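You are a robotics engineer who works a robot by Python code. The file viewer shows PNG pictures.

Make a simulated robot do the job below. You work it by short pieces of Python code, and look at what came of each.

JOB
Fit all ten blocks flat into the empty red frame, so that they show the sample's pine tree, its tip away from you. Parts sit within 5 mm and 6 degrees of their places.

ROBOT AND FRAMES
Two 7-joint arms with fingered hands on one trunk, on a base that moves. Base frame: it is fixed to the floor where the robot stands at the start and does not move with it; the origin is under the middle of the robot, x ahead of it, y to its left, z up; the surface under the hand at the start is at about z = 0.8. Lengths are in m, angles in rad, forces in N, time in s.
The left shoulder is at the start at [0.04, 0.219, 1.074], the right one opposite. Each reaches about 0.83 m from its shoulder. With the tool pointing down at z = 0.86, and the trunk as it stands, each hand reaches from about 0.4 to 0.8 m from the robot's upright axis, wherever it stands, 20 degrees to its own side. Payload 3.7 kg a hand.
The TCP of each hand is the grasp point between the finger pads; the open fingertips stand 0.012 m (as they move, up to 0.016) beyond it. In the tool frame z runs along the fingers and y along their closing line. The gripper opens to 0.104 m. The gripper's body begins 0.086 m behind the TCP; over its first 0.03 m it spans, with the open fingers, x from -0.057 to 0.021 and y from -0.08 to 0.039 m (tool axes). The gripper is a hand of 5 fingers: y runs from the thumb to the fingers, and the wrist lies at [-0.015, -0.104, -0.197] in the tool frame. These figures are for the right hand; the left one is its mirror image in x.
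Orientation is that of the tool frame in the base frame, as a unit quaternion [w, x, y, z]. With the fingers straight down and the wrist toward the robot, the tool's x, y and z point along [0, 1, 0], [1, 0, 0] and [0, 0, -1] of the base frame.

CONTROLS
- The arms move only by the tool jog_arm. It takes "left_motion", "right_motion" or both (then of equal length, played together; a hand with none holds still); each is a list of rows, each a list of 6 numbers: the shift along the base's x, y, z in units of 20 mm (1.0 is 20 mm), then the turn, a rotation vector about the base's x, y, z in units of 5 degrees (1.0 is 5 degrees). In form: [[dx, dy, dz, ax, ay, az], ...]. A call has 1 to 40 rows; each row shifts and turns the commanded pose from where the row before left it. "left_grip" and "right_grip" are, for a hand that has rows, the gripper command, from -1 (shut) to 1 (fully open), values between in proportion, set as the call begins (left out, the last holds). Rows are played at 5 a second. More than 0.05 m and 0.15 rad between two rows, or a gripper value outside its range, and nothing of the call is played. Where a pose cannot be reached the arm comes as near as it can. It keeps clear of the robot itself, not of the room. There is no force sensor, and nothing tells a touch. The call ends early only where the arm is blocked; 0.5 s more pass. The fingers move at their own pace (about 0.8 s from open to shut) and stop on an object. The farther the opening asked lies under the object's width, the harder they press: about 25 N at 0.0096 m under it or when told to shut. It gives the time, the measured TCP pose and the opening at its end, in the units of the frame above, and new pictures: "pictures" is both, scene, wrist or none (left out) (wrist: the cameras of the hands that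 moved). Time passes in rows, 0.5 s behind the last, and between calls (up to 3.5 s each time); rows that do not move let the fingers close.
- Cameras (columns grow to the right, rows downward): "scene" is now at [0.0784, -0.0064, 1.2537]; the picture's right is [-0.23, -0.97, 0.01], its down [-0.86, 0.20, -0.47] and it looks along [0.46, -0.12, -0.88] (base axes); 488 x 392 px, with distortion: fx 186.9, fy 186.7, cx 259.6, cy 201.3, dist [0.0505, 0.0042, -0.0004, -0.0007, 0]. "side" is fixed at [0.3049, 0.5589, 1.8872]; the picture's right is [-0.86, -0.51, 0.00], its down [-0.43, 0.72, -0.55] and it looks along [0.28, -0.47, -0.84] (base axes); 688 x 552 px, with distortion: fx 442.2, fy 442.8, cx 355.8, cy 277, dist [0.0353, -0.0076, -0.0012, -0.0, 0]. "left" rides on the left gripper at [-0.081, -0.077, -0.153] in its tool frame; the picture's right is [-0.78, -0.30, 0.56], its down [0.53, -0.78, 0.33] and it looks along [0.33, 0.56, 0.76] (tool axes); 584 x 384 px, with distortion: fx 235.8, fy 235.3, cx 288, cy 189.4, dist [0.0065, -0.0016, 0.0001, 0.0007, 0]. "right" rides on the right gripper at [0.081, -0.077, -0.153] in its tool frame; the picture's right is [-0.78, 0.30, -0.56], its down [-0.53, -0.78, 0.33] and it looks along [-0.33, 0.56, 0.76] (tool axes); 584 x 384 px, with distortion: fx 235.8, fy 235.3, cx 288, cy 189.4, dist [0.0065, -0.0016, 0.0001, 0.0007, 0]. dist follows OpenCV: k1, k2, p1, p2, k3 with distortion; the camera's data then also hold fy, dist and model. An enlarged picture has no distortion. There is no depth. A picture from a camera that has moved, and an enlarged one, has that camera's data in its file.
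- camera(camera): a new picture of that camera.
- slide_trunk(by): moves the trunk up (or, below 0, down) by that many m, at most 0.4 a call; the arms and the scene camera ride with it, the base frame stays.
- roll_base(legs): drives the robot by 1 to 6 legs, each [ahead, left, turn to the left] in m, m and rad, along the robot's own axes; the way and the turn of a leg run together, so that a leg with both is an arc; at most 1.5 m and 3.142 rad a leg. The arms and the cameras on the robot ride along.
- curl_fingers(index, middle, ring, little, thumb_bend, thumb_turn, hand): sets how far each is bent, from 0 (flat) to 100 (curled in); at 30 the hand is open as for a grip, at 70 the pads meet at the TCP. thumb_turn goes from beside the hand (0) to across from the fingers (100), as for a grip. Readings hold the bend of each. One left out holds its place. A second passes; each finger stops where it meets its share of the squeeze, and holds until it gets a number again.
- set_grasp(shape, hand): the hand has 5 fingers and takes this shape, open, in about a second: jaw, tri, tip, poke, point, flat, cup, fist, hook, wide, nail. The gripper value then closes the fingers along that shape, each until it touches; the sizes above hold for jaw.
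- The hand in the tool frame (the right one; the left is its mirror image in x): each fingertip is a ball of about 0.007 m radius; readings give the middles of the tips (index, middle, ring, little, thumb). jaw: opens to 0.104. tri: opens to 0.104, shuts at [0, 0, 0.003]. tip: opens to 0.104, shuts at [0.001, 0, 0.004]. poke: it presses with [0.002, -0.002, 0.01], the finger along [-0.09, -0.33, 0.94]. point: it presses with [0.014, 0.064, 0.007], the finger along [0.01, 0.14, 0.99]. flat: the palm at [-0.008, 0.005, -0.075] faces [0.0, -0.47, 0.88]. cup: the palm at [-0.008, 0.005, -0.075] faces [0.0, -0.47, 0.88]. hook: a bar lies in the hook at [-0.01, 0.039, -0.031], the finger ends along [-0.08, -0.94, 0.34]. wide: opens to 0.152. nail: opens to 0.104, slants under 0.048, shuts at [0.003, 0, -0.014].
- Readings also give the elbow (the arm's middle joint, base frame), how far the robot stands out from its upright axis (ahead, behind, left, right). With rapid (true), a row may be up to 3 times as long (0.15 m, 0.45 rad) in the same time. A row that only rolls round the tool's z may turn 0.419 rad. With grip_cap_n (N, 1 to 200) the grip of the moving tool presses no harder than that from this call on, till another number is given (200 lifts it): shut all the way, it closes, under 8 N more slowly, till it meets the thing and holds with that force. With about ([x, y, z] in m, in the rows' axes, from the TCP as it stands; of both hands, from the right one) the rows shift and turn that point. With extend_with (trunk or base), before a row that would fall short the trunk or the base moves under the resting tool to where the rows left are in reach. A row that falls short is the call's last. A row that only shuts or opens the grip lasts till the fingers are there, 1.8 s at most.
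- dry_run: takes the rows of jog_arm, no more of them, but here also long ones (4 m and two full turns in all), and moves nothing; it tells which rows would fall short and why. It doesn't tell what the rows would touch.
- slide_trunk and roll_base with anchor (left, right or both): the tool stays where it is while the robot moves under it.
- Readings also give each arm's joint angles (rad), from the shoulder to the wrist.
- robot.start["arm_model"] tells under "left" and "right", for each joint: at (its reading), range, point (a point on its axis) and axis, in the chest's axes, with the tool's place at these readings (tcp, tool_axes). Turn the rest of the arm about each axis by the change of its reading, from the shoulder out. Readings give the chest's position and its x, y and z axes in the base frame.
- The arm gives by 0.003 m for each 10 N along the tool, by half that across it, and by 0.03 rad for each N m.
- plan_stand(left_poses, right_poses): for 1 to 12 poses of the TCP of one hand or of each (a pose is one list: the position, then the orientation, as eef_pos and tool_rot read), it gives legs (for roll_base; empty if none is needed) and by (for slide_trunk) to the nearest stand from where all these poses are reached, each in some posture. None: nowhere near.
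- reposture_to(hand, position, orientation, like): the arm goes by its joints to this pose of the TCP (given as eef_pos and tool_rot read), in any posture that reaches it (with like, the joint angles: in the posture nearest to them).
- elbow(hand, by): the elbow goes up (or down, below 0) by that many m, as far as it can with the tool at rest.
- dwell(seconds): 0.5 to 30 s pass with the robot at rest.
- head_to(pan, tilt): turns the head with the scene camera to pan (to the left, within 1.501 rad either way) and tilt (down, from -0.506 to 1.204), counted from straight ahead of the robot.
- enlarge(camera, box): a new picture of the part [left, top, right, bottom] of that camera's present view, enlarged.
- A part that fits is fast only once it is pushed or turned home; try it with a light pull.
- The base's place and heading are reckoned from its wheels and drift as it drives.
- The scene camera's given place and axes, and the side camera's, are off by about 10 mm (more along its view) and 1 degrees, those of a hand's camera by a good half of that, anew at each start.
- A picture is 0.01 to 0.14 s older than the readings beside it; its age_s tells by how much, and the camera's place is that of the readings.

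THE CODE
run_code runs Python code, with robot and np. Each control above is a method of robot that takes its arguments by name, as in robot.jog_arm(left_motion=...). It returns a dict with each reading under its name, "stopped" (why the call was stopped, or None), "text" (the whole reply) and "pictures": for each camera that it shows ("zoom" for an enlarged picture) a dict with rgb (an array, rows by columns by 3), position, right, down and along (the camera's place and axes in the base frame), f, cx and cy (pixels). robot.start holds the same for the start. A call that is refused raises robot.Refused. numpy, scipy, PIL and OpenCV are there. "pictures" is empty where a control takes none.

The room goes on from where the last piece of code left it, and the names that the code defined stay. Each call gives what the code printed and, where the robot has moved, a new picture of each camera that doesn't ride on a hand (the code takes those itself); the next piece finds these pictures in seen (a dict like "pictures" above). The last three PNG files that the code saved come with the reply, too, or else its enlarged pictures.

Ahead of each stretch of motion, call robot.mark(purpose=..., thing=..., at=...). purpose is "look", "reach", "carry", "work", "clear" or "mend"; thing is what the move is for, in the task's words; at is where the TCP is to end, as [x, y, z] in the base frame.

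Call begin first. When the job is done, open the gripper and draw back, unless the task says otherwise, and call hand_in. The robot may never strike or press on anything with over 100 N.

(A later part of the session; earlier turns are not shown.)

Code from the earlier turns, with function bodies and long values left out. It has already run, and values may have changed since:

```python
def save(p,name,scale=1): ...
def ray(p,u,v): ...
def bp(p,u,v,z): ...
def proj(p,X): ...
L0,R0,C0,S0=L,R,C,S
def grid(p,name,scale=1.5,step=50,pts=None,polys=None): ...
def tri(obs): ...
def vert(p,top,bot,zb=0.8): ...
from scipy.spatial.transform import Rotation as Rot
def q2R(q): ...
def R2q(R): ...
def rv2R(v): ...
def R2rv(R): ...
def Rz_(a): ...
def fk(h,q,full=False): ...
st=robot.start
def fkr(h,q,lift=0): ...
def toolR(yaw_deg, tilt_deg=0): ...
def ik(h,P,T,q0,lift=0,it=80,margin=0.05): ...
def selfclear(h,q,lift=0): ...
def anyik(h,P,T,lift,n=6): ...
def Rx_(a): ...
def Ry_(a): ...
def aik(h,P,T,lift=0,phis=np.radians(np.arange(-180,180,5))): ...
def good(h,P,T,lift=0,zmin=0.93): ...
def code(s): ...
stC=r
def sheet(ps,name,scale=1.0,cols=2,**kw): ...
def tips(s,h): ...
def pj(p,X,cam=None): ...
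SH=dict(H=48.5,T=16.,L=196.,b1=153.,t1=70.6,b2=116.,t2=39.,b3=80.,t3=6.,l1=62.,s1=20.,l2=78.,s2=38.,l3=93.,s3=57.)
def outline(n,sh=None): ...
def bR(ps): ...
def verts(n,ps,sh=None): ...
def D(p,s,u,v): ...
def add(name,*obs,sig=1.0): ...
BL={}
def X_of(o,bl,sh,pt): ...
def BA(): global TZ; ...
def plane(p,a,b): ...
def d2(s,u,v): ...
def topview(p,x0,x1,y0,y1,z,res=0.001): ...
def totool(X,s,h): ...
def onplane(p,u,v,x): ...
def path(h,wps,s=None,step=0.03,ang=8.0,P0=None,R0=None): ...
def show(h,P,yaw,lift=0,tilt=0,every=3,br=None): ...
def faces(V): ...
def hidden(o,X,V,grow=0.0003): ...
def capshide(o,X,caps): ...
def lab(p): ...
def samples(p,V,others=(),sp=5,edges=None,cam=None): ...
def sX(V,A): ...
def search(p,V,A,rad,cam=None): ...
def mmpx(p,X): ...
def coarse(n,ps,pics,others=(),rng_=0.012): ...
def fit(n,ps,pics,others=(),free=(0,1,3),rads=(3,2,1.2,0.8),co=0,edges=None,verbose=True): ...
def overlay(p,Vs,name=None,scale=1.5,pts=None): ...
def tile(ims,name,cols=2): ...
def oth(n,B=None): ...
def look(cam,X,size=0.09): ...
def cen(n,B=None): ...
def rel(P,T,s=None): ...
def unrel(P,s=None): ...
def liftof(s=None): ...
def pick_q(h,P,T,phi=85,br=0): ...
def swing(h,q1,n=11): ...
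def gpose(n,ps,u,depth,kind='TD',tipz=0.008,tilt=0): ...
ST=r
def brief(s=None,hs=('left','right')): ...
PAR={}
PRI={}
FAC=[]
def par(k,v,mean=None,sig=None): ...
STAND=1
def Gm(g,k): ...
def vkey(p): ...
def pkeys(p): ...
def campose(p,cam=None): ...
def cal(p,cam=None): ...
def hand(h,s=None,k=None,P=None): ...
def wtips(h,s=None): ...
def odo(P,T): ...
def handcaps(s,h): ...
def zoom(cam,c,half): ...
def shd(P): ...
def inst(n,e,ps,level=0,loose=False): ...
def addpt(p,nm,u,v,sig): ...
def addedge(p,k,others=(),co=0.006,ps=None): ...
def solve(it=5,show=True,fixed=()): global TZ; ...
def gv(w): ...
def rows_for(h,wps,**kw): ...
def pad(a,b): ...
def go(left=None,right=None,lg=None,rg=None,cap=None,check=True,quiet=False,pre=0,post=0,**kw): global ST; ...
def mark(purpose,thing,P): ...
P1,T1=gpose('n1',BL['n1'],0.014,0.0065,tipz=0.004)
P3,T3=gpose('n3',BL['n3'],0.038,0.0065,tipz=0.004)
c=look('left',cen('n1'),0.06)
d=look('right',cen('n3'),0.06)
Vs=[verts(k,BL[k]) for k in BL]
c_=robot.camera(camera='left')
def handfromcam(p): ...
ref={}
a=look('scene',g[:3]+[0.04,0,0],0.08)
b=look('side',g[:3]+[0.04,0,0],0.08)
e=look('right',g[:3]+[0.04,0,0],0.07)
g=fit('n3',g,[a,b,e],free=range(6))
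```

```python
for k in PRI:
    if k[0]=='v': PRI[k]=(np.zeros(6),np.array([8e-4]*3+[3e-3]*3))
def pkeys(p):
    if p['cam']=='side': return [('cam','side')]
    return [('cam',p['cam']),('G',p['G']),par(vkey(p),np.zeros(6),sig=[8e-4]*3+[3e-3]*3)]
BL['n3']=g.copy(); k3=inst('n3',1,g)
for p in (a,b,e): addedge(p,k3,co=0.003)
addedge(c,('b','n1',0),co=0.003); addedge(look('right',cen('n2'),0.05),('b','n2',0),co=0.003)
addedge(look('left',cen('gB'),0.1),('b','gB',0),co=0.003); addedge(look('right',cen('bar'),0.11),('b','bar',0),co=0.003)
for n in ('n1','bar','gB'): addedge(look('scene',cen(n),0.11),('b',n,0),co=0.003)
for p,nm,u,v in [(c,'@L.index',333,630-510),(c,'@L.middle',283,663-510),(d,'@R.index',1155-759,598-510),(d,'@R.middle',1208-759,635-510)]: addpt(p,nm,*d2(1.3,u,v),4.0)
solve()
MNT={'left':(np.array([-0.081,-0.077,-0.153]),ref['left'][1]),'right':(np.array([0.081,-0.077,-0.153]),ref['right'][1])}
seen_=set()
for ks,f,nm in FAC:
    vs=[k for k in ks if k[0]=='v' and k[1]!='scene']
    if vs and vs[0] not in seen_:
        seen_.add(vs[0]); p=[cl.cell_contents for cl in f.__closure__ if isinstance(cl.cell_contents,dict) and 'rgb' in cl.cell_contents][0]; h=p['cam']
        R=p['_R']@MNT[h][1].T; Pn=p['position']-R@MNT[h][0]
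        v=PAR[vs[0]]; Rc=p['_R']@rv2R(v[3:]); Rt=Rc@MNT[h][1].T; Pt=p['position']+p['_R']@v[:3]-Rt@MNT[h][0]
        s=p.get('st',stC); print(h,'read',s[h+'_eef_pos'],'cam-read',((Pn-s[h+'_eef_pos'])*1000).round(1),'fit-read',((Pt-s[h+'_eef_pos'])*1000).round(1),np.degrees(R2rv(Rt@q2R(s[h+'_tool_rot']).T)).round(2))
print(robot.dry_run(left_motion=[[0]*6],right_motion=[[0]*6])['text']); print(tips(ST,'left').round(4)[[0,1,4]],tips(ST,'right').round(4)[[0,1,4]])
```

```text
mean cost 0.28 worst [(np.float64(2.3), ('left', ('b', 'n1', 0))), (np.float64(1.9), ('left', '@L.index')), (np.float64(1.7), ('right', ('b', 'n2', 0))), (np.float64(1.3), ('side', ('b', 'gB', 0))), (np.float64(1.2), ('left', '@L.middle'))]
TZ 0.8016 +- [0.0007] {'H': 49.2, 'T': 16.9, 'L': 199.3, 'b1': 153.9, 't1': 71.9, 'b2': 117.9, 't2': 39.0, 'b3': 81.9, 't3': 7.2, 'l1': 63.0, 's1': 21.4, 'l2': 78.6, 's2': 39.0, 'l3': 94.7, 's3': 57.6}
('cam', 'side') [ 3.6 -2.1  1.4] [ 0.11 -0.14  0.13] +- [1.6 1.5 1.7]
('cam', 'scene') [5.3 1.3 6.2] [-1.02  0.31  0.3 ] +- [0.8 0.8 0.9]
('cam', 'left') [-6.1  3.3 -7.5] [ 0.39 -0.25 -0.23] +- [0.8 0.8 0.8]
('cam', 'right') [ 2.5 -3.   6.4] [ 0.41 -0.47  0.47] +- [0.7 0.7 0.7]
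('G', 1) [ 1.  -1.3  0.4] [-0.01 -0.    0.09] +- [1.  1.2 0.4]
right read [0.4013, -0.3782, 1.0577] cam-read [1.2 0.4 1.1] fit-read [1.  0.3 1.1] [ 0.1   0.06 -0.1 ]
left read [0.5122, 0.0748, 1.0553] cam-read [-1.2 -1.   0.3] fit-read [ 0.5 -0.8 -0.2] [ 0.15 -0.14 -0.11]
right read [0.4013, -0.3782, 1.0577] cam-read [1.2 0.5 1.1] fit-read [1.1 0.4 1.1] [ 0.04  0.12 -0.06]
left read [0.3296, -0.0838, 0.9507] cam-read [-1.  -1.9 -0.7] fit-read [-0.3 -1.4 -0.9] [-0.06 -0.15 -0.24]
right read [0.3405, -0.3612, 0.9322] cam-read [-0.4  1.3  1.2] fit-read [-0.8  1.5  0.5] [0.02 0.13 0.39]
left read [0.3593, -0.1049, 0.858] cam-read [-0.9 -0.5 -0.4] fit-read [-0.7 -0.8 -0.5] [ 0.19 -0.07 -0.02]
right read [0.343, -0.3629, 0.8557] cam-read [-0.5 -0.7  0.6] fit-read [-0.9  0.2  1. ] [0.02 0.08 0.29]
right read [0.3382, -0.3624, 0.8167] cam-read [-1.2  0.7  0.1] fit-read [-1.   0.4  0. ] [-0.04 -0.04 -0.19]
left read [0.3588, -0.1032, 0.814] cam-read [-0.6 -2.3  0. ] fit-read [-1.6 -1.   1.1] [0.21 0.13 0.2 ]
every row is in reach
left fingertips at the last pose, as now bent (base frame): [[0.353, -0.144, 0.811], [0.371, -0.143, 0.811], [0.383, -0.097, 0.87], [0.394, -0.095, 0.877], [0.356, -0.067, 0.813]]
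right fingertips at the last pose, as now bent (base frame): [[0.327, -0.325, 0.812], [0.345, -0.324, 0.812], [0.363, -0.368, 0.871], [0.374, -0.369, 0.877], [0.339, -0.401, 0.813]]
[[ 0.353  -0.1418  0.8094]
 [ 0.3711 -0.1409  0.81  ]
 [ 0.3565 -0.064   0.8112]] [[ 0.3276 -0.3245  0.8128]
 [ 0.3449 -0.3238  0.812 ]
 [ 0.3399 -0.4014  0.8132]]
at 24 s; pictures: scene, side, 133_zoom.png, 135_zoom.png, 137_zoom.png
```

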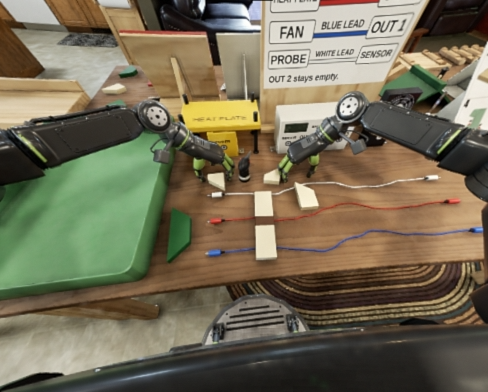

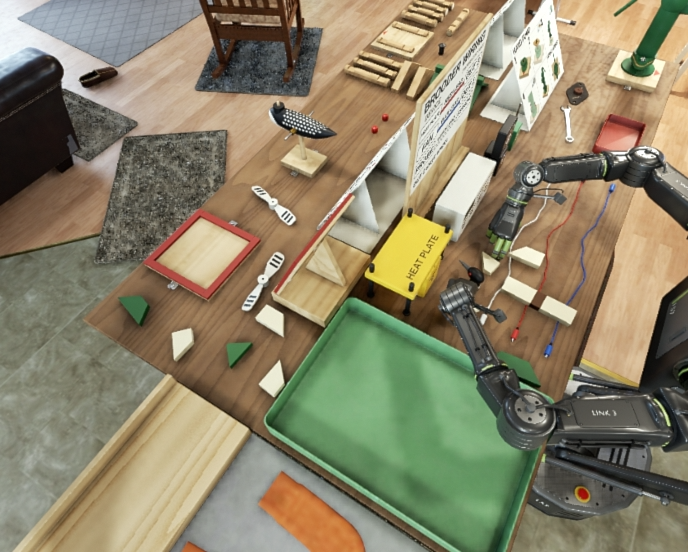

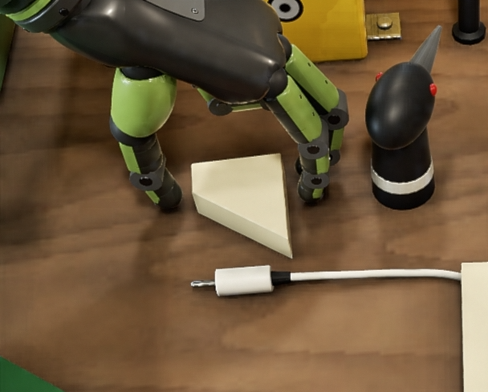

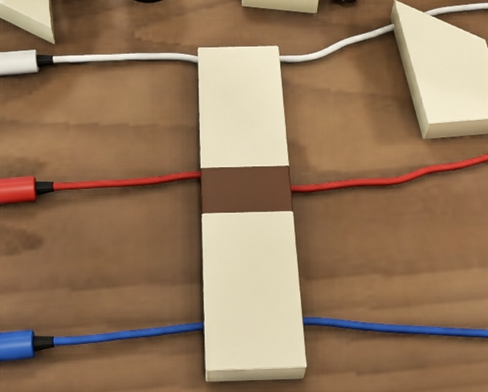

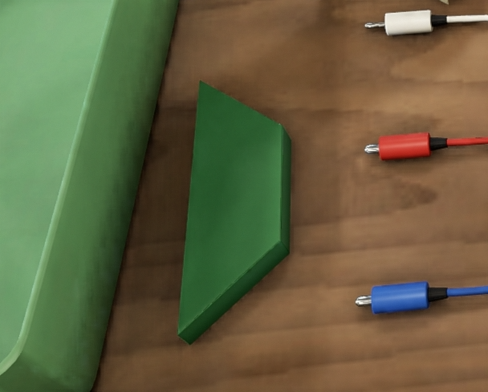

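```python
Mx=np.diag([-1.,1,1]); Rm=Rot.from_matrix([ref['right'][1],Mx@ref['left'][1]@np.diag([-1.,1,1])]).mean().as_matrix()
MNT={'right':(np.array([0.0816,-0.0765,-0.1534]),Rm),'left':(np.array([-0.0816,-0.0765,-0.1534]),Mx@Rm@np.diag([-1.,1,1]))}
def fresh(hs=('left','right')):
    """bring the hand poses in ST up to date from the hand cameras' places (the arm settles after a call)"""
    global ST
    ST=dict(ST)
    for h in hs:
        p=robot.camera(camera=h)['pictures'][h]; U,_,Vt=np.linalg.svd(np.stack([p['right'],p['down'],p['along']],1)); R=U@Vt@MNT[h][1].T
        ST[h+'_eef_pos']=list(p['position']-R@MNT[h][0]); ST[h+'_tool_rot']=R2q(R)
MLOG=[]
def go(left=None,right=None,lg=None,rg=None,cap=None,check=True,quiet=False,pre=0,post=0,**kw):
    global ST
    a={}; z=[[0.]*6]
    if left is not None: a['left_motion']=z*pre+(rows_for('left',left,**kw) if len(left) else z)+z*post
    if right is not None: a['right_motion']=z*pre+(rows_for('right',right,**kw) if len(right) else z)+z*post
    if len(a)==2: a['left_motion'],a['right_motion']=pad(a['left_motion'],a['right_motion'])
    if check and (left or right):
        d=robot.dry_run(**a)
        if 'fall short' in d['text']: raise RuntimeError(d['text'])
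    if lg is not None: a['left_grip']=lg
    if rg is not None: a['right_grip']=rg
    if cap is not None: a['grip_cap_n']=cap
    ST=robot.jog_arm(pictures='wrist',**a); ST['G']=STAND; raw=ST
    hs=[h for h,w in (('left',left),('right',right)) if w is not None]
    for h in hs:
        p=ST['pictures'].get(h)
        if p is not None:
            R=q2R(ST[h+'_tool_rot']); MLOG.append((h,R.T@(p['position']-np.array(ST[h+'_eef_pos'])),R.T@np.stack([p['right'],p['down'],p['along']],1)))
    fresh()
    if not quiet:
        brief(hs=hs)
        for h,w in (('left',left),('right',right)):
            if w: P,R=hand(h); print('   %s off target'%h,((P-w[-1][0])*1000).round(1),np.degrees(R2rv(R@w[-1][1].T)).round(2),'settled',((np.array(ST[h+'_eef_pos'])-raw[h+'_eef_pos'])*1000).round(1))
    if ST['stopped']: raise RuntimeError(ST['stopped'])
    return ST
fresh()
for n in BL: BL[n]=PAR[('b',n,1 if n=='n3' else 0)].copy()
P3,T3=gpose('n3',BL['n3'],0.038,0.0065,tipz=0.004); Pc,Rc=hand('right')
mark('reach','large cream block',P3)
go(left=[],right=[(Pc+[-0.005,0,0.022],Rc,0.022),(P3+[0.02,0,0.032],T3,0.03),(P3+[0,0,0.026],T3,0.03)],lg=-1,cap=10)
print(MLOG)
c=look('left',cen('n1'),0.06); d=look('right',cen('n3'),0.06); a=look('scene',cen('n1'),0.07)
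q1=fit('n1',BL['n1'],[c,a],co=0.004,free=range(6)); q3=fit('n3',BL['n3'],[d],co=0.004)
tile([overlay(c,[verts('n1',q1)],scale=1.2,pts=wtips('left')),overlay(d,[verts('n3',q3)],scale=1.2,pts=wtips('right')),overlay(a,[verts('n1',q1)],scale=1.2,pts=wtips('left'))],'a.png')
```

```text
left [ 0.3584 -0.1052  0.8139] yaw -85.9 z [ 0.003  0.005 -1.   ] w 0.0448 q [ 1.49  0.6  -1.66  1.41  2.   -0.96 -0.86] el [0.16 0.19 1.05]
   tips [[-9.8, 29.4, 4.4], [8.9, 28.5, 3.4], [0.5, -30.7, 3.3]] [53.0, 54.0, 97.0, 98.0, 53.0, 100.0]
right [ 0.2588 -0.3743  0.8405] yaw 89.7 z [ 0.001 -0.007 -1.   ] w 0.062 q [ 1.34  1.05 -1.41  1.84  1.94 -1.12 -0.9 ] el [ 0.06 -0.68  1.04]
   tips [[9.1, 38.3, 4.0], [-8.2, 38.3, 4.8], [-0.1, -39.0, 3.4]] [46.0, 46.0, 95.0, 96.0, 46.0, 99.0]
t 25.5 stopped None base [-0.1477, -0.1948, -0.01] chest [-0.1602, -0.182, 1.0762]
   right off target [ 2.6 -0.9 -1.1] [-0.39 -0.07  0.12] settled [ 0.5 -0.  -0. ]
[('left', array([-0.08216069, -0.07473685, -0.15294219]), array([[-0.77615057,  0.53420551,  0.33521339],
       [-0.29394196, -0.77675538,  0.55709345],
       [ 0.55793351,  0.33369337,  0.75985649]])), ('right', array([ 0.08078533, -0.07687856, -0.15335497]), array([[-0.77665952, -0.53457429, -0.33315081],
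       [ 0.29496945, -0.7760973 ,  0.55748679],
       [-0.55649812,  0.33469996,  0.7603475 ]]))]
n1 [ 0.3737 -0.103   0.8029] [-84.6  -0.1   1.3]  left n109/109 med0.06 scene n62/63 med0.23
n3 [ 0.2198 -0.374   0.8015] [89.8 -0.   0. ]  right n171/171 med0.04
at 25 s; pictures: scene, side, a.png
```

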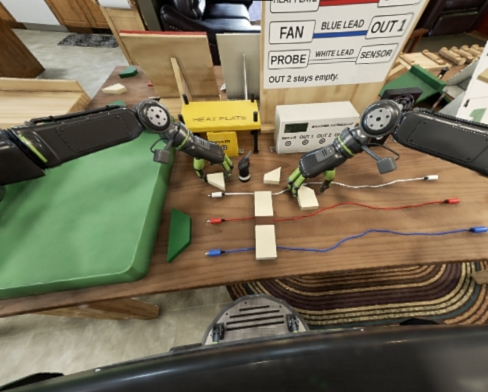

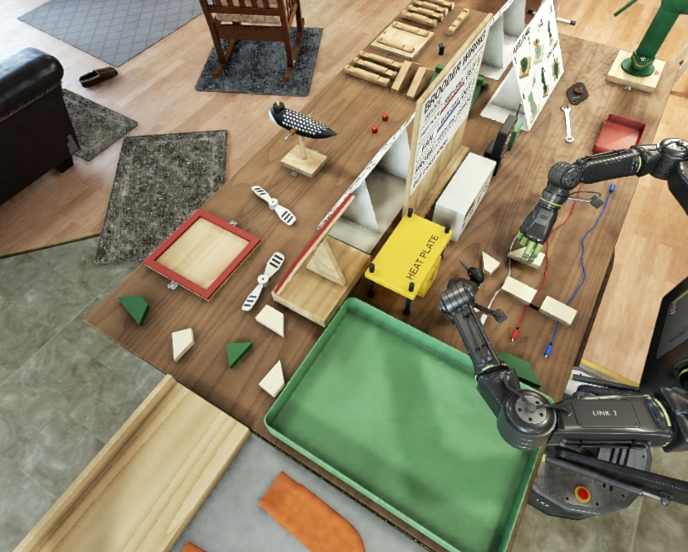

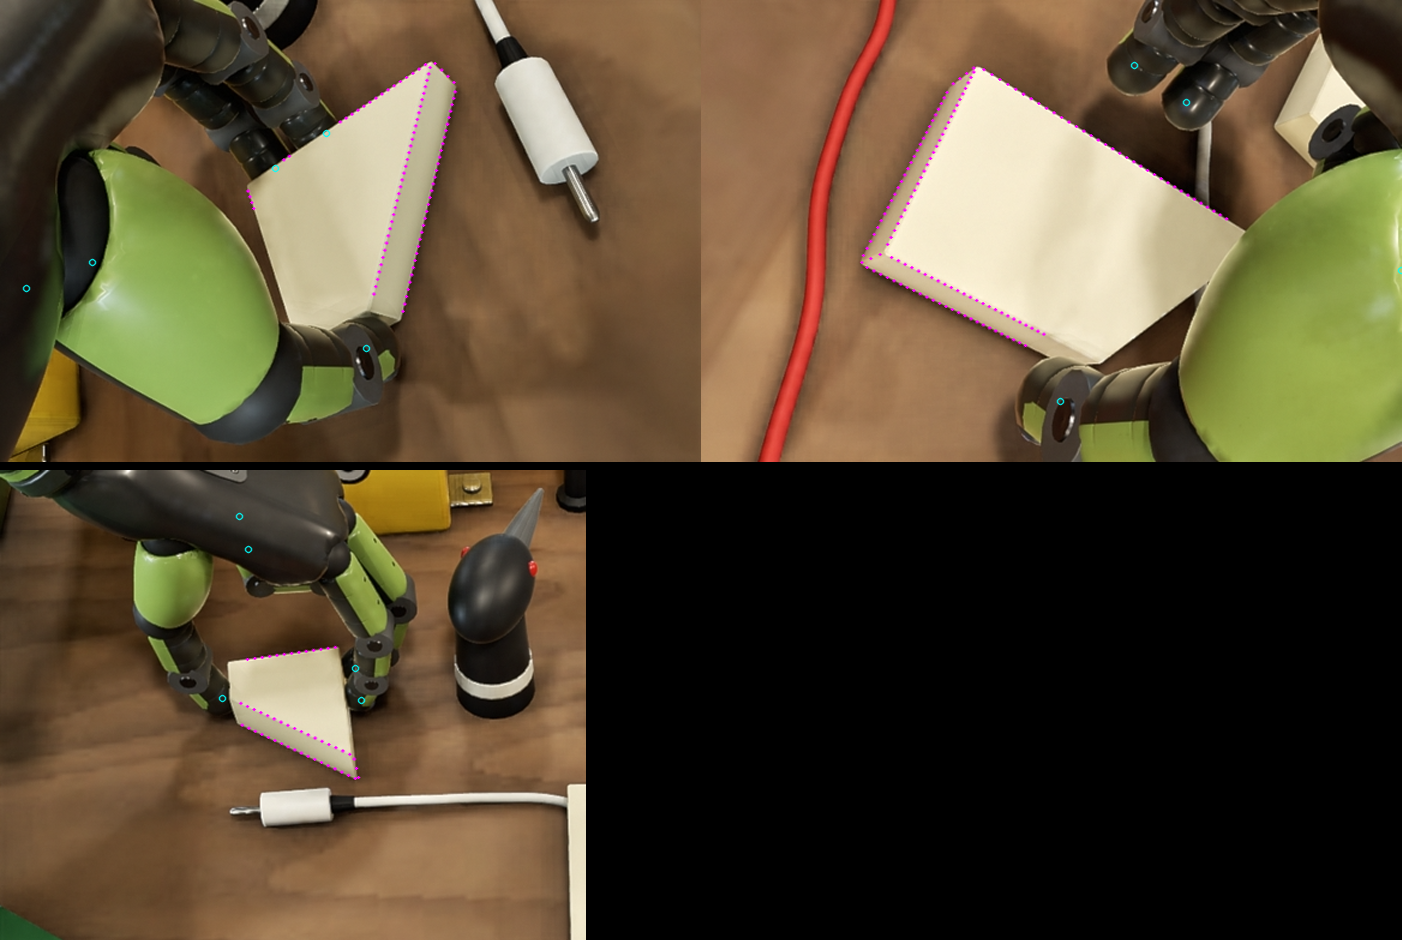

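```python
def onplane(p,h,u,v,x):
    P,R=hand(h,p['st']); q=cal(p); o=R.T@(q['position']-P); dd=R.T@ray(q,u,v); return ((o+dd*(x-o[0])/dd[0])*1000).round(1)
print('thumb',[onplane(a,'left',*d2(1.2,u,v-470),0.0)[1:].tolist() for u,v in [(136,545),(133,580),(134,605),(141,630),(153,655),(167,678),(185,700),(205,712)]])
print('middle',[onplane(a,'left',*d2(1.2,u,v-470),0.009)[1:].tolist() for u,v in [(362,515),(390,552),(412,582),(417,610),(406,640),(398,660)]])
print('index',[onplane(a,'left',*d2(1.2,u,v-470),-0.009)[1:].tolist() for u,v in [(357,560),(385,605),(394,645),(388,685),(377,703)]])
pw=look('scene',[0.18,0.03,0.84],0.12); ps_=look('side',[0.18,0.03,0.84],0.12)
rim=np.array([[x,0.041,0.871] for x in np.linspace(0.1,0.3,11)])
tile([overlay(pw,[verts('gB',BL['gB'])],scale=1.5,pts=rim),overlay(ps_,[verts('gB',BL['gB'])],scale=1.1,pts=rim)],'a.png')
```

```text
thumb [[-43.7, -87.9], [-49.4, -70.6], [-52.5, -57.5], [-53.4, -43.4], [-52.4, -28.5], [-50.2, -13.9], [-46.1, 1.0], [-39.5, 10.3]]
middle [[42.9, -82.9], [51.7, -62.1], [58.9, -44.2], [59.4, -27.7], [52.8, -10.3], [48.0, 1.7]]
index [[38.7, -76.1], [46.7, -50.2], [47.7, -26.5], [42.3, -2.3], [36.2, 8.4]]
at 25 s; pictures: a.png
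```

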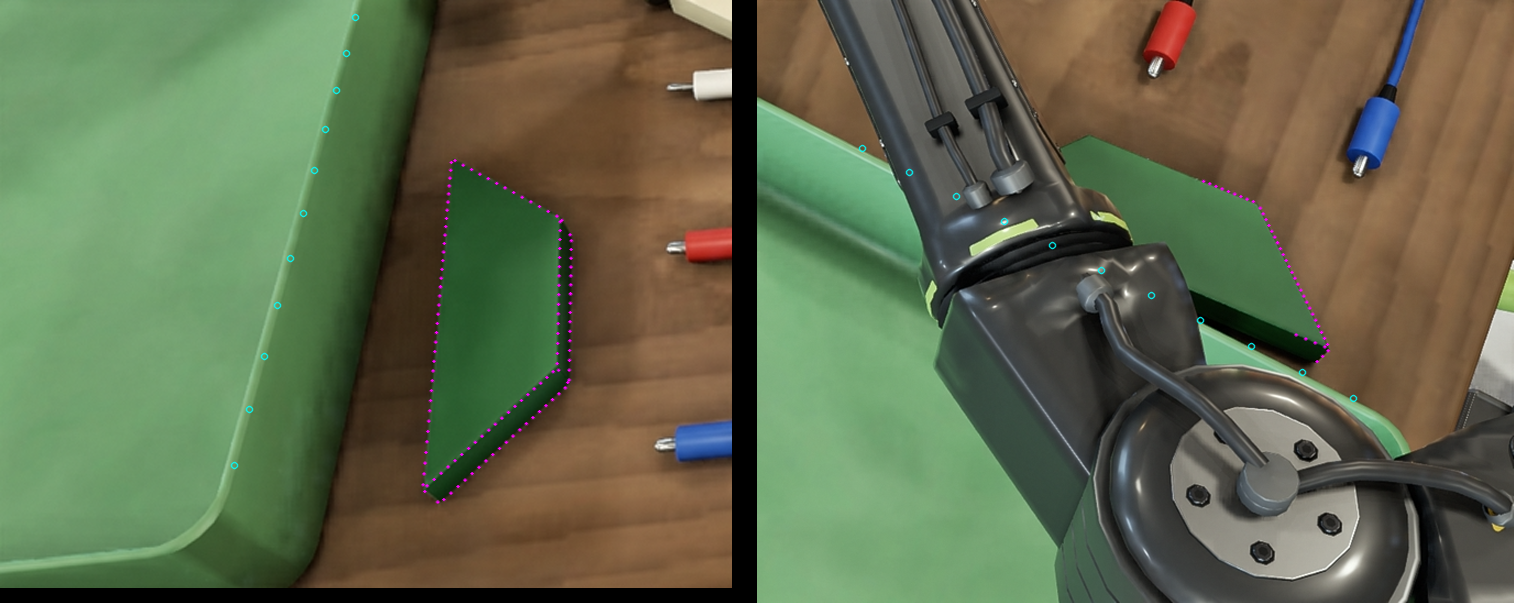

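```python
def mat(ps): M=np.eye(4); M[:3,:3]=bR(ps); M[:3,3]=ps[:3]; return M
def unmat(M):
    R=M[:3,:3]; a=np.arctan2(R[1,1],R[0,1])
    for _ in range(4): rv=R2rv(Rz_(a-np.pi/2).T@R); a+=rv[2]
    return np.r_[M[:3,3],a,rv[:2]]
def hmat(h): P,R=hand(h); M=np.eye(4); M[:3,:3]=R; M[:3,3]=P; return M
HELD={}
def grab(h,n,ps): HELD[h]=(n,np.linalg.inv(hmat(h))@mat(ps))
def heldpose(h): return unmat(hmat(h)@HELD[h][1])
def tcp_for(h,ps): M=mat(ps)@np.linalg.inv(HELD[h][1]); return M[:3,3],M[:3,:3]
def on(base,u,w=0,dz=None,dyaw=0):
    return np.r_[base[:3]+bR(base)@[u,w,SH['T']/1000 if dz is None else dz],base[3]+dyaw,0,0]
q1=fit('n1',BL['n1'],[c],co=0.004); grab('left','n1',q1)
tgt1=on(BL['gB'],0.004); Pt,Tt=tcp_for('left',tgt1); Pc,Rc=hand('left'); print(Pt)
P3,T3=gpose('n3',q3,0.038,0.0065,tipz=0.004)
mark('carry','small cream block',Pt)
go(left=[(Pc+[0,0,0.012],Rc,0.012),(Pc+[-0.01,0.003,0.04],Rc,0.028),(Pt+[0.02,-0.012,0.03],Tt,0.035),(Pt+[0,0,0.012],Tt,0.016)],right=[(P3,T3,0.009)])
c=look('left',heldpose('left')[:3],0.085); d=look('right',cen('n3'),0.06); a=look('scene',heldpose('left')[:3],0.1)
q1=fit('n1',heldpose('left'),[c],co=0.003,free=range(6)); print('in-hand change',((q1-heldpose('left'))[:3]*1000).round(1),np.degrees((q1-heldpose('left'))[3:]).round(1))
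qg=fit('gB',BL['gB'],[c],[verts('n1',q1)],co=0.004); qg2=fit('gB',BL['gB'],[a],[verts('n1',q1)],co=0.004); q3=fit('n3',q3,[d],co=0.004)
tile([overlay(c,[verts('n1',q1),verts('gB',qg)],scale=1.2,pts=wtips('left')),overlay(d,[verts('n3',q3)],scale=1.2,pts=wtips('right')),overlay(a,[verts('n1',q1),verts('gB',qg)],scale=1.2,pts=wtips('left'))],'a.png')
```

```text
n1 [ 0.3738 -0.1034  0.8015] [-85.  -0.   0.]  left n106/106 med0.10
[ 0.164154   -0.02088998  0.83123587]
left [ 0.1622 -0.0228  0.8443] yaw -85.9 z [ 0.004  0.004 -1.   ] w 0.0432 q [ 1.6   1.21 -1.73  2.27  1.82 -0.9  -0.56] el [0.02 0.32 1.07]
   tips [[-9.2, 28.9, 4.1], [7.3, 27.9, 4.0], [-1.0, -30.9, 2.7]] [53.0, 54.0, 100.0, 100.0, 54.0, 100.0]
right [ 0.2561 -0.3743  0.8164] yaw 89.7 z [ 0.004  0.    -1.   ] w 0.062 q [ 1.32  1.06 -1.47  1.84  1.95 -1.06 -0.94] el [ 0.05 -0.68  1.03]
   tips [[9.1, 38.3, 4.0], [-8.2, 38.3, 4.8], [-0.1, -39.0, 3.4]] [46.0, 46.0, 95.0, 96.0, 46.0, 99.0]
t 28.2 stopped None base [-0.1477, -0.1948, -0.01] chest [-0.161, -0.1805, 1.0732]
   left off target [-1.2 -2.6  1.4] [-0.02 -0.09  0.25] settled [-0.8  0.   0.7]
   right off target [-0.5 -0.6  0.9] [-0.   -0.22  0.01] settled [ 1.1 -1.   0. ]
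n1 [ 0.1768 -0.0203  0.8327] [-84.1  -0.8  -0. ]  left n81/81 med0.02
in-hand change [-0.8  1.1  0.8] [ 0.8 -0.9 -0.1]
gB [ 0.1824 -0.019   0.8016] [-85.   0.   0.]  left n73/96 med0.17
gB [ 0.1831 -0.0187  0.8016] [-85.   0.   0.]  scene n68/70 med0.07
n3 [ 0.2209 -0.3748  0.8015] [89.8 -0.   0. ]  right n155/155 med0.09
at 28 s; pictures: scene, side, a.png
```

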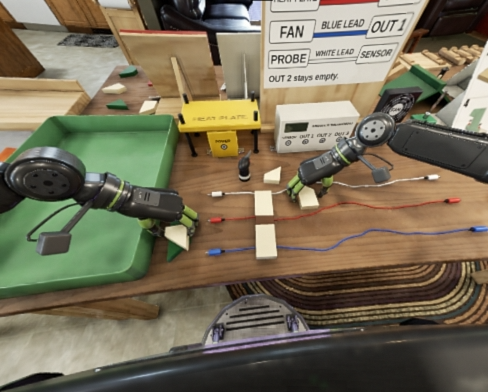

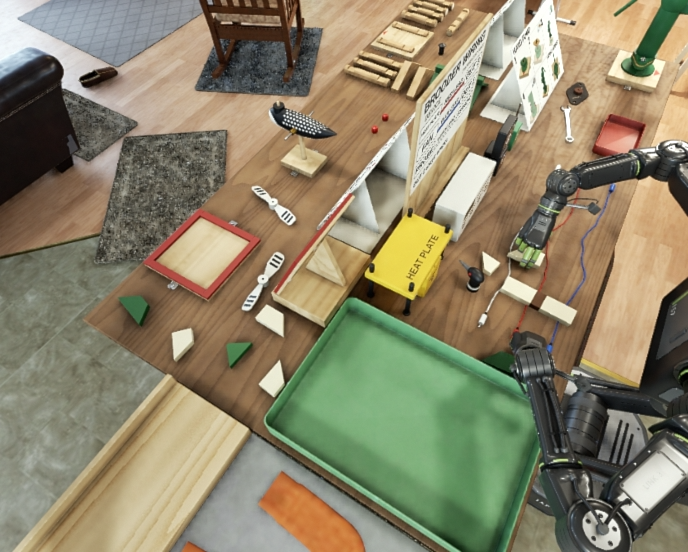

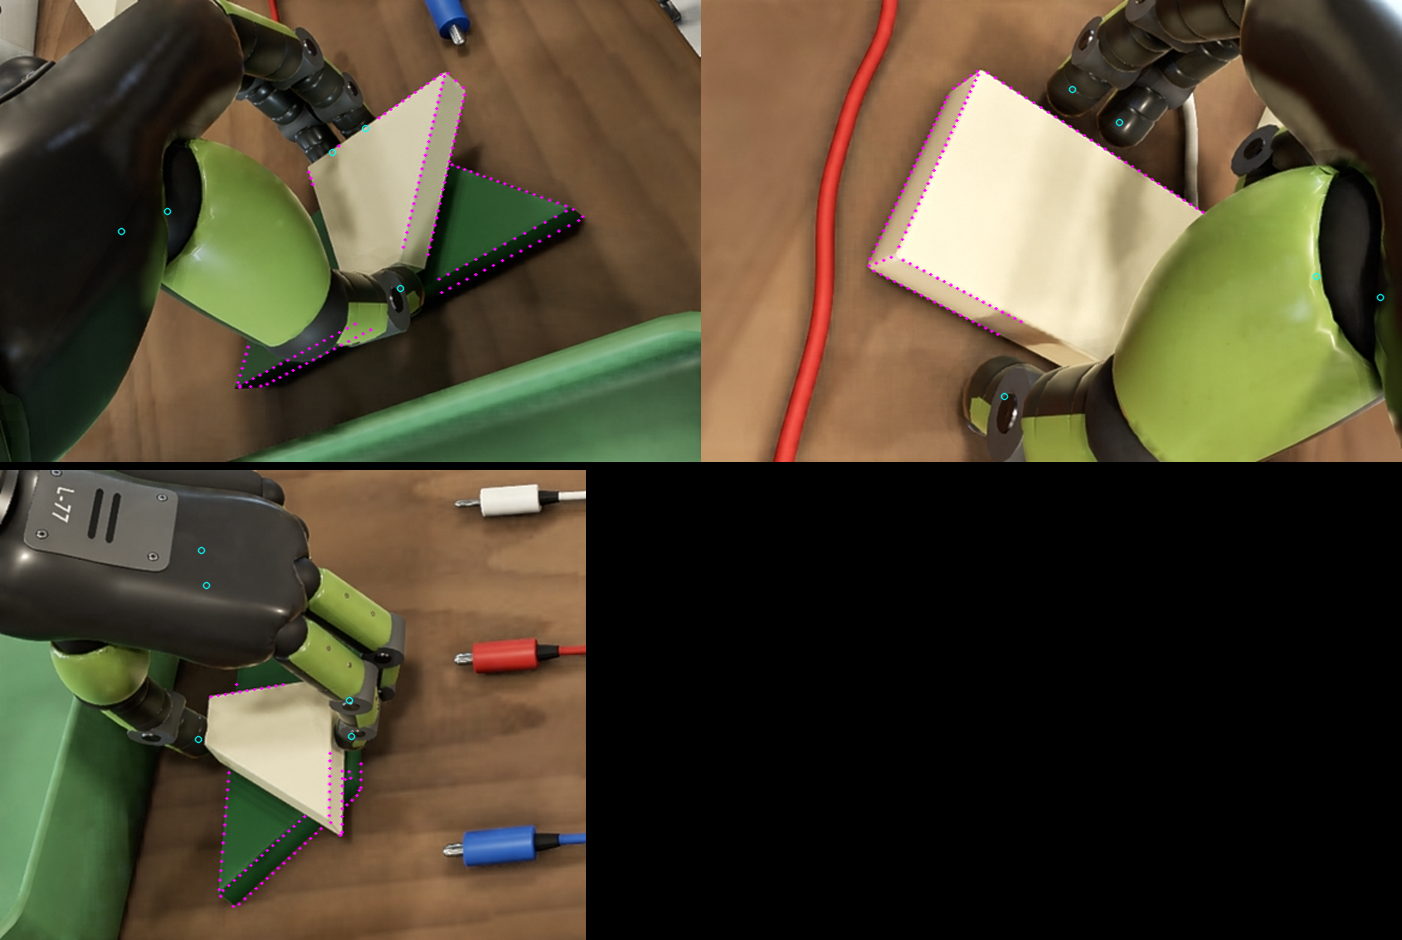

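```python
grab('left','n1',q1); tgt1=on(qg,0.004); Pt,Tt=tcp_for('left',tgt1)
mark('carry','small cream block',Pt)
go(left=[(Pt+[0,0,0.004],Tt,0.011),(Pt,Tt,0.004)],right=[],rg=-1,cap=10)
c=look('left',heldpose('left')[:3],0.085); d=look('right',cen('n3'),0.06); a=look('scene',heldpose('left')[:3],0.1)
q1=fit('n1',heldpose('left'),[c,a],co=0.003,free=range(6)); qg=fit('gB',BL['gB'],[c,a],[verts('n1',q1)],co=0.004); q3=fit('n3',q3,[d],co=0.004)
print((np.linalg.inv(mat(qg))@mat(q1))[:3,3].round(4))
tile([overlay(c,[verts('n1',q1),verts('gB',qg)],scale=1.2,pts=wtips('left')),overlay(d,[verts('n3',q3)],scale=1.2,pts=wtips('right'))],'a.png')
```

```text
left [ 0.1642 -0.0216  0.8317] yaw -86.7 z [ 0.004 -0.01  -1.   ] w 0.0432 q [ 1.56  1.22 -1.74  2.25  1.82 -0.88 -0.62] el [0.02 0.32 1.07]
   tips [[-9.2, 28.9, 4.1], [7.3, 27.9, 4.0], [-1.0, -30.9, 2.7]] [53.0, 54.0, 100.0, 100.0, 54.0, 100.0]
right [ 0.256  -0.3744  0.8165] yaw 89.7 z [ 0.004  0.    -1.   ] w 0.0461 q [ 1.32  1.06 -1.47  1.84  1.95 -1.06 -0.94] el [ 0.06 -0.68  1.03]
   tips [[9.2, 27.7, 4.0], [-8.9, 28.7, 3.6], [-0.3, -33.7, 3.1]] [53.0, 53.0, 95.0, 96.0, 51.0, 100.0]
t 29.1 stopped None base [-0.1477, -0.1948, -0.01] chest [-0.1614, -0.181, 1.0733]
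   left off target [ 0.4 -0.2  1.7] [ 0.06  0.09 -0.04] settled [-0.7 -1.   0.4]
n1 [ 0.1789 -0.0199  0.8205] [-85.5   0.   -0. ]  left n81/81 med0.05 scene n38/38 med0.06
gB [ 0.1836 -0.0191  0.8016] [-85.   0.   0.]  left n66/90 med0.15 scene n62/63 med0.17
n3 [ 0.2207 -0.3769  0.8015] [89.9 -0.   0. ]  right n129/129 med0.09
[0.0047 0.0003 0.0189]
at 29 s; pictures: scene, side, a.png
```

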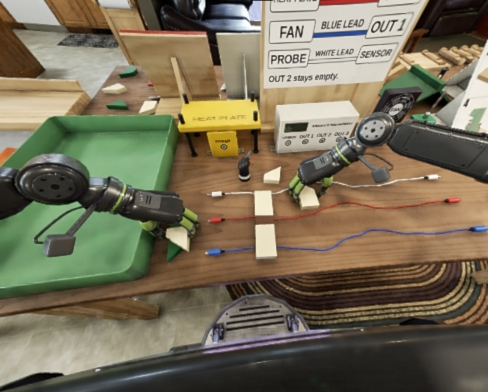

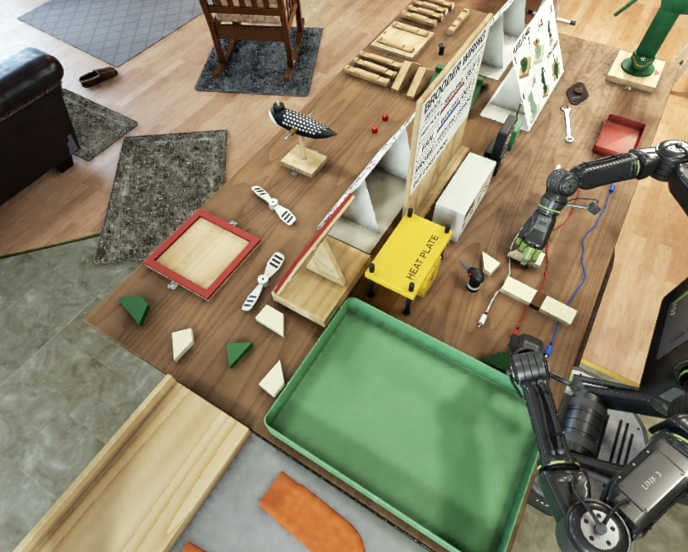

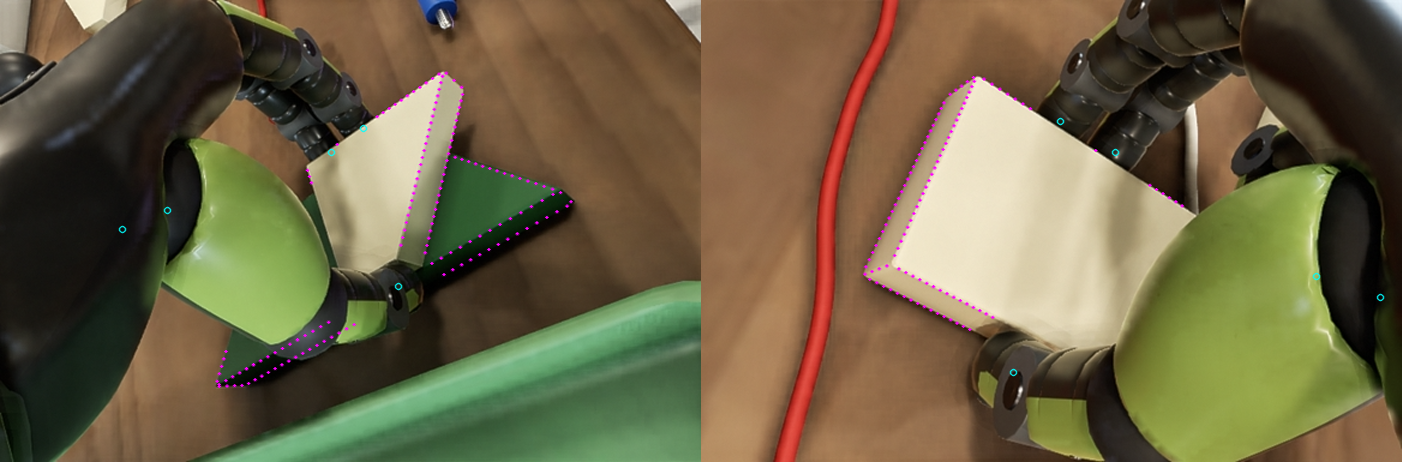

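```python
grab('right','n3',q3)
BL['bar'][3]+=np.pi; BL['bar'][4:]=0
tgt3=on(BL['bar'],-0.0386); Pt,Tt=tcp_for('right',tgt3); Pc,Rc=hand('right'); Pl,Rl=hand('left')
mark('carry','large cream block',Pt)
go(left=[(Pl+[0,0,-0.001],Rl),(Pl+[0,0,-0.001],Rl),(Pl+[0,0,-0.001],Rl),(Pl+[0,0,0.025],Rl,0.013),(Pl+[0.04,-0.01,0.07],Rl,0.025)],
   right=[(Pc+[0,0,0.012],Rc,0.012),(Pc+[-0.008,0.016,0.038],Rc,0.032),(Pt+[0.008,-0.016,0.024],Tt,0.03),(Pt+[0,0,0.011],Tt,0.013)],lg=gv(0.058))
d=look('right',heldpose('right')[:3]+[0.04,0,0],0.1); a=look('scene',cen('bar'),0.11); b=look('scene',cen('gB'),0.09)
q3=fit('n3',heldpose('right'),[d],co=0.003,free=range(6)); print('in-hand change',((q3-heldpose('right'))[:3]*1000).round(1),np.degrees((q3-heldpose('right'))[3:]).round(1))
qb=fit('bar',BL['bar'],[d],[verts('n3',q3)],co=0.004); qb2=fit('bar',BL['bar'],[a],[verts('n3',q3)],co=0.004)
q1=fit('n1',np.r_[q1[:2],TZ+SH['T']/1000,q1[3],0,0],[b],co=0.003); qg=fit('gB',qg,[b],[verts('n1',q1)],co=0.003); print((np.linalg.inv(mat(qg))@mat(q1))[:3,3].round(4))
tile([overlay(d,[verts('n3',q3),verts('bar',qb)],scale=1.2,pts=wtips('right')),overlay(a,[verts('n3',q3),verts('bar',qb)],scale=1.2),overlay(b,[verts('n1',q1),verts('gB',qg)],scale=1.2)],'a.png')
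```

```text
left [ 0.2058 -0.0312  0.8991] yaw -86.8 z [ 0.005 -0.012 -1.   ] w 0.0587 q [ 1.7   1.11 -1.64  2.1   2.   -1.02 -0.61] el [0.05 0.3  1.09]
   tips [[-9.2, 35.9, 4.4], [8.7, 37.1, 4.3], [-1.1, -38.5, 3.2]] [47.0, 47.0, 95.0, 96.0, 47.0, 100.0]
right [ 0.1845 -0.2357  0.8465] yaw 86.0 z [ 0.004  0.    -1.   ] w 0.044 q [ 1.42  0.82 -1.53  2.17  1.57 -0.92 -0.19] el [ 0.12 -0.63  1.04]
   tips [[9.2, 27.7, 4.0], [-8.9, 28.7, 3.6], [0.0, -30.5, 3.2]] [53.0, 54.0, 100.0, 100.0, 54.0, 100.0]
t 31.3 stopped None base [-0.1477, -0.1948, -0.01] chest [-0.1599, -0.1812, 1.0751]
   left off target [ 1.6  0.5 -2.7] [-0.12 -0.05 -0.04] settled [-0.4 -0.8 -0.3]
   right off target [0.2 0.1 1.9] [0.   0.02 0.38] settled [ 0.7 -0.4 -0.2]
n3 [ 0.1492 -0.2351  0.8313] [86.5  0.3 -0.2]  right n78/79 med0.05
in-hand change [ 0.3  0.9 -0.2] [ 0.3  0.3 -0.2]
bar [ 0.1876 -0.2397  0.8016] [85.9  0.   0. ]  right n88/101 med0.07
bar [ 0.1874 -0.239   0.8016] [85.9  0.   0. ]  scene n57/57 med0.05
n1 [ 0.1808 -0.0184  0.8185] [-85.6   0.    0. ]  scene n92/92 med0.10
gB [ 0.1831 -0.0188  0.8016] [-85.2   0.    0. ]  scene n168/168 med0.11
[ 0.0022 -0.0006  0.0169]
at 31 s; pictures: scene, side, a.png
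```

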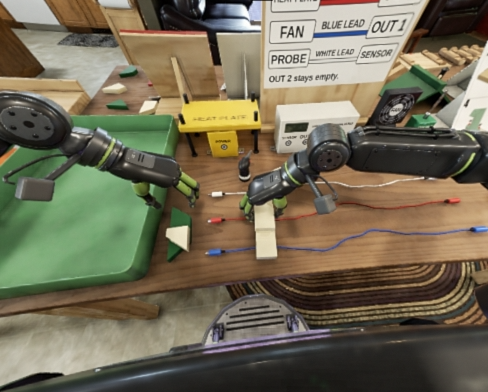

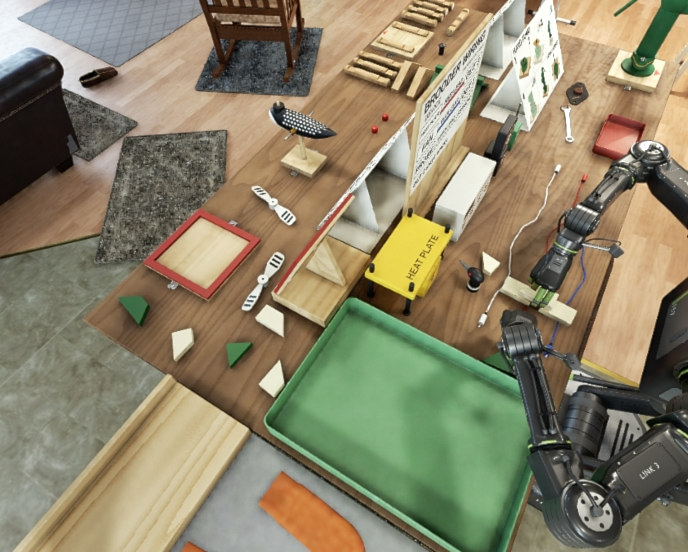

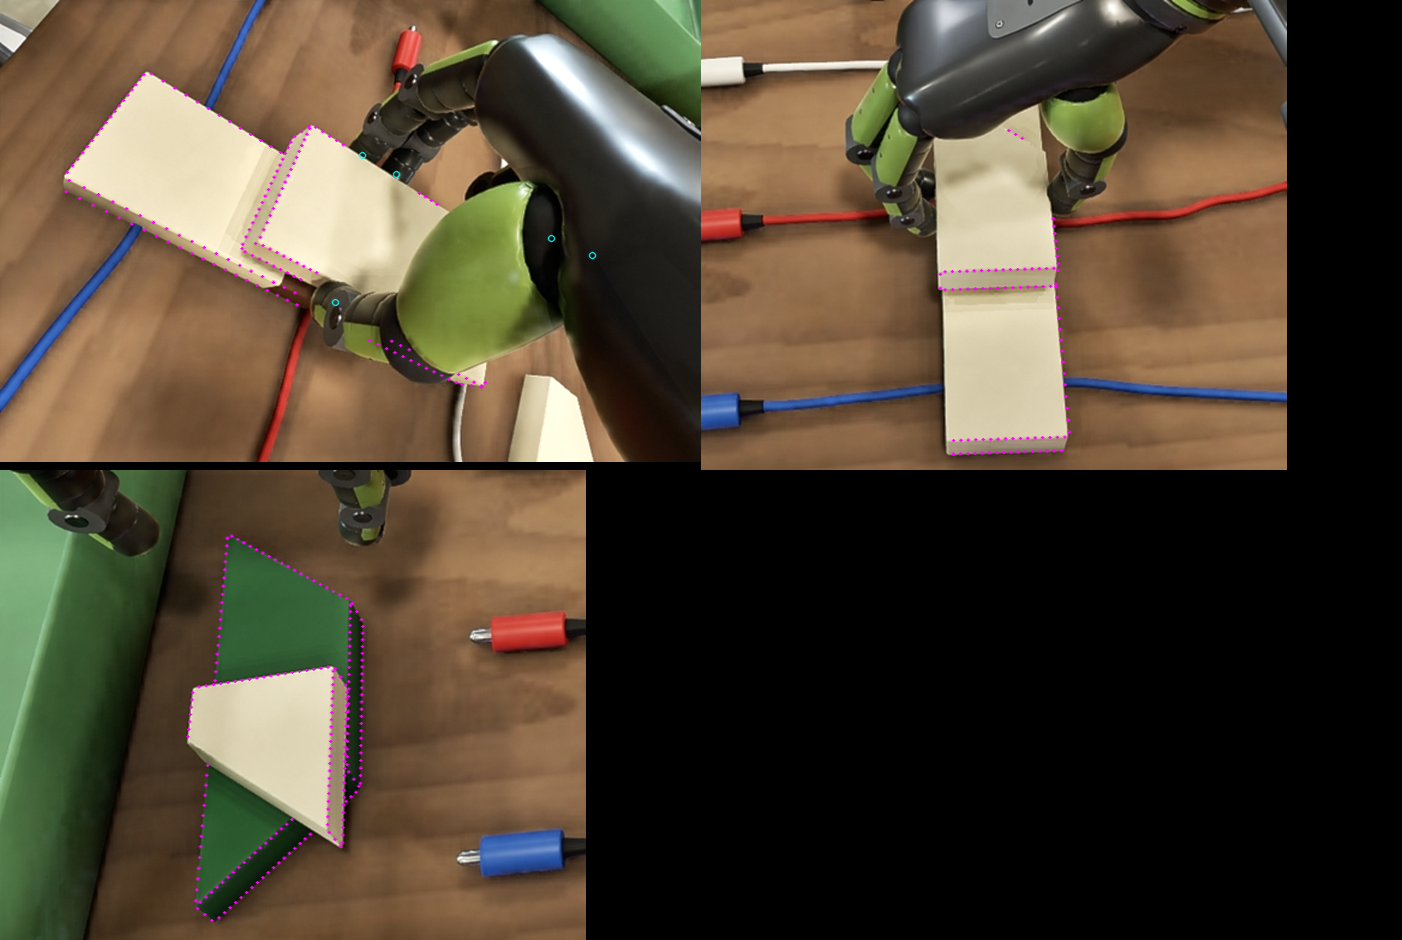

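```python
BL['n1']=q1; BL['gB']=qg
k1=inst('n1',1,q1,level=1); addedge(b,k1,co=0.002); addedge(b,('b','gB',0),[verts('n1',q1)],co=0.002)
e=look('left',cen('n1'),0.08); addedge(e,k1,co=0.004); addedge(e,('b','gB',0),[verts('n1',q1)],co=0.004)
grab('right','n3',q3); tgt3=on(qb,-0.0386); Pt,Tt=tcp_for('right',tgt3)
go(right=[(Pt+[0,0,0.003],Tt,0.011),(Pt+[0,0,-0.0005],Tt,0.004)])
d=look('right',heldpose('right')[:3]+[0.04,0,0],0.1); a=look('scene',cen('bar'),0.11)
q3=fit('n3',heldpose('right'),[d],co=0.003,free=range(6)); qb=fit('bar',qb,[d],[verts('n3',q3)],co=0.003); print((np.linalg.inv(mat(qb))@mat(q3))[:3,3].round(4))
tile([overlay(d,[verts('n3',q3),verts('bar',qb)],scale=1.2,pts=wtips('right')),overlay(a,[verts('n3',q3),verts('bar',qb)],scale=1.2)],'a.png')
```

```text
right [ 0.1846 -0.236   0.8338] yaw 85.1 z [ 0.002  0.002 -1.   ] w 0.044 q [ 1.4   0.83 -1.55  2.18  1.53 -0.9  -0.18] el [ 0.11 -0.63  1.03]
   tips [[9.2, 27.7, 4.0], [-9.5, 29.5, 3.1], [0.0, -30.5, 3.2]] [54.0, 54.0, 100.0, 100.0, 54.0, 100.0]
t 32.2 stopped None base [-0.1477, -0.1948, -0.01] chest [-0.1602, -0.1815, 1.0751]
   right off target [0.1 1.9 0.7] [ 0.39 -0.05 -0.29] settled [ 1.2  1.3 -0.3]
n3 [ 0.1496 -0.2343  0.8183] [86.1  1.   0.6]  right n78/80 med0.04
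bar [ 0.1886 -0.2378  0.8016] [86.  0.  0.]  right n77/78 med0.05
[-0.0391  0.0007  0.0167]
at 32 s; pictures: scene, side, a.png
```

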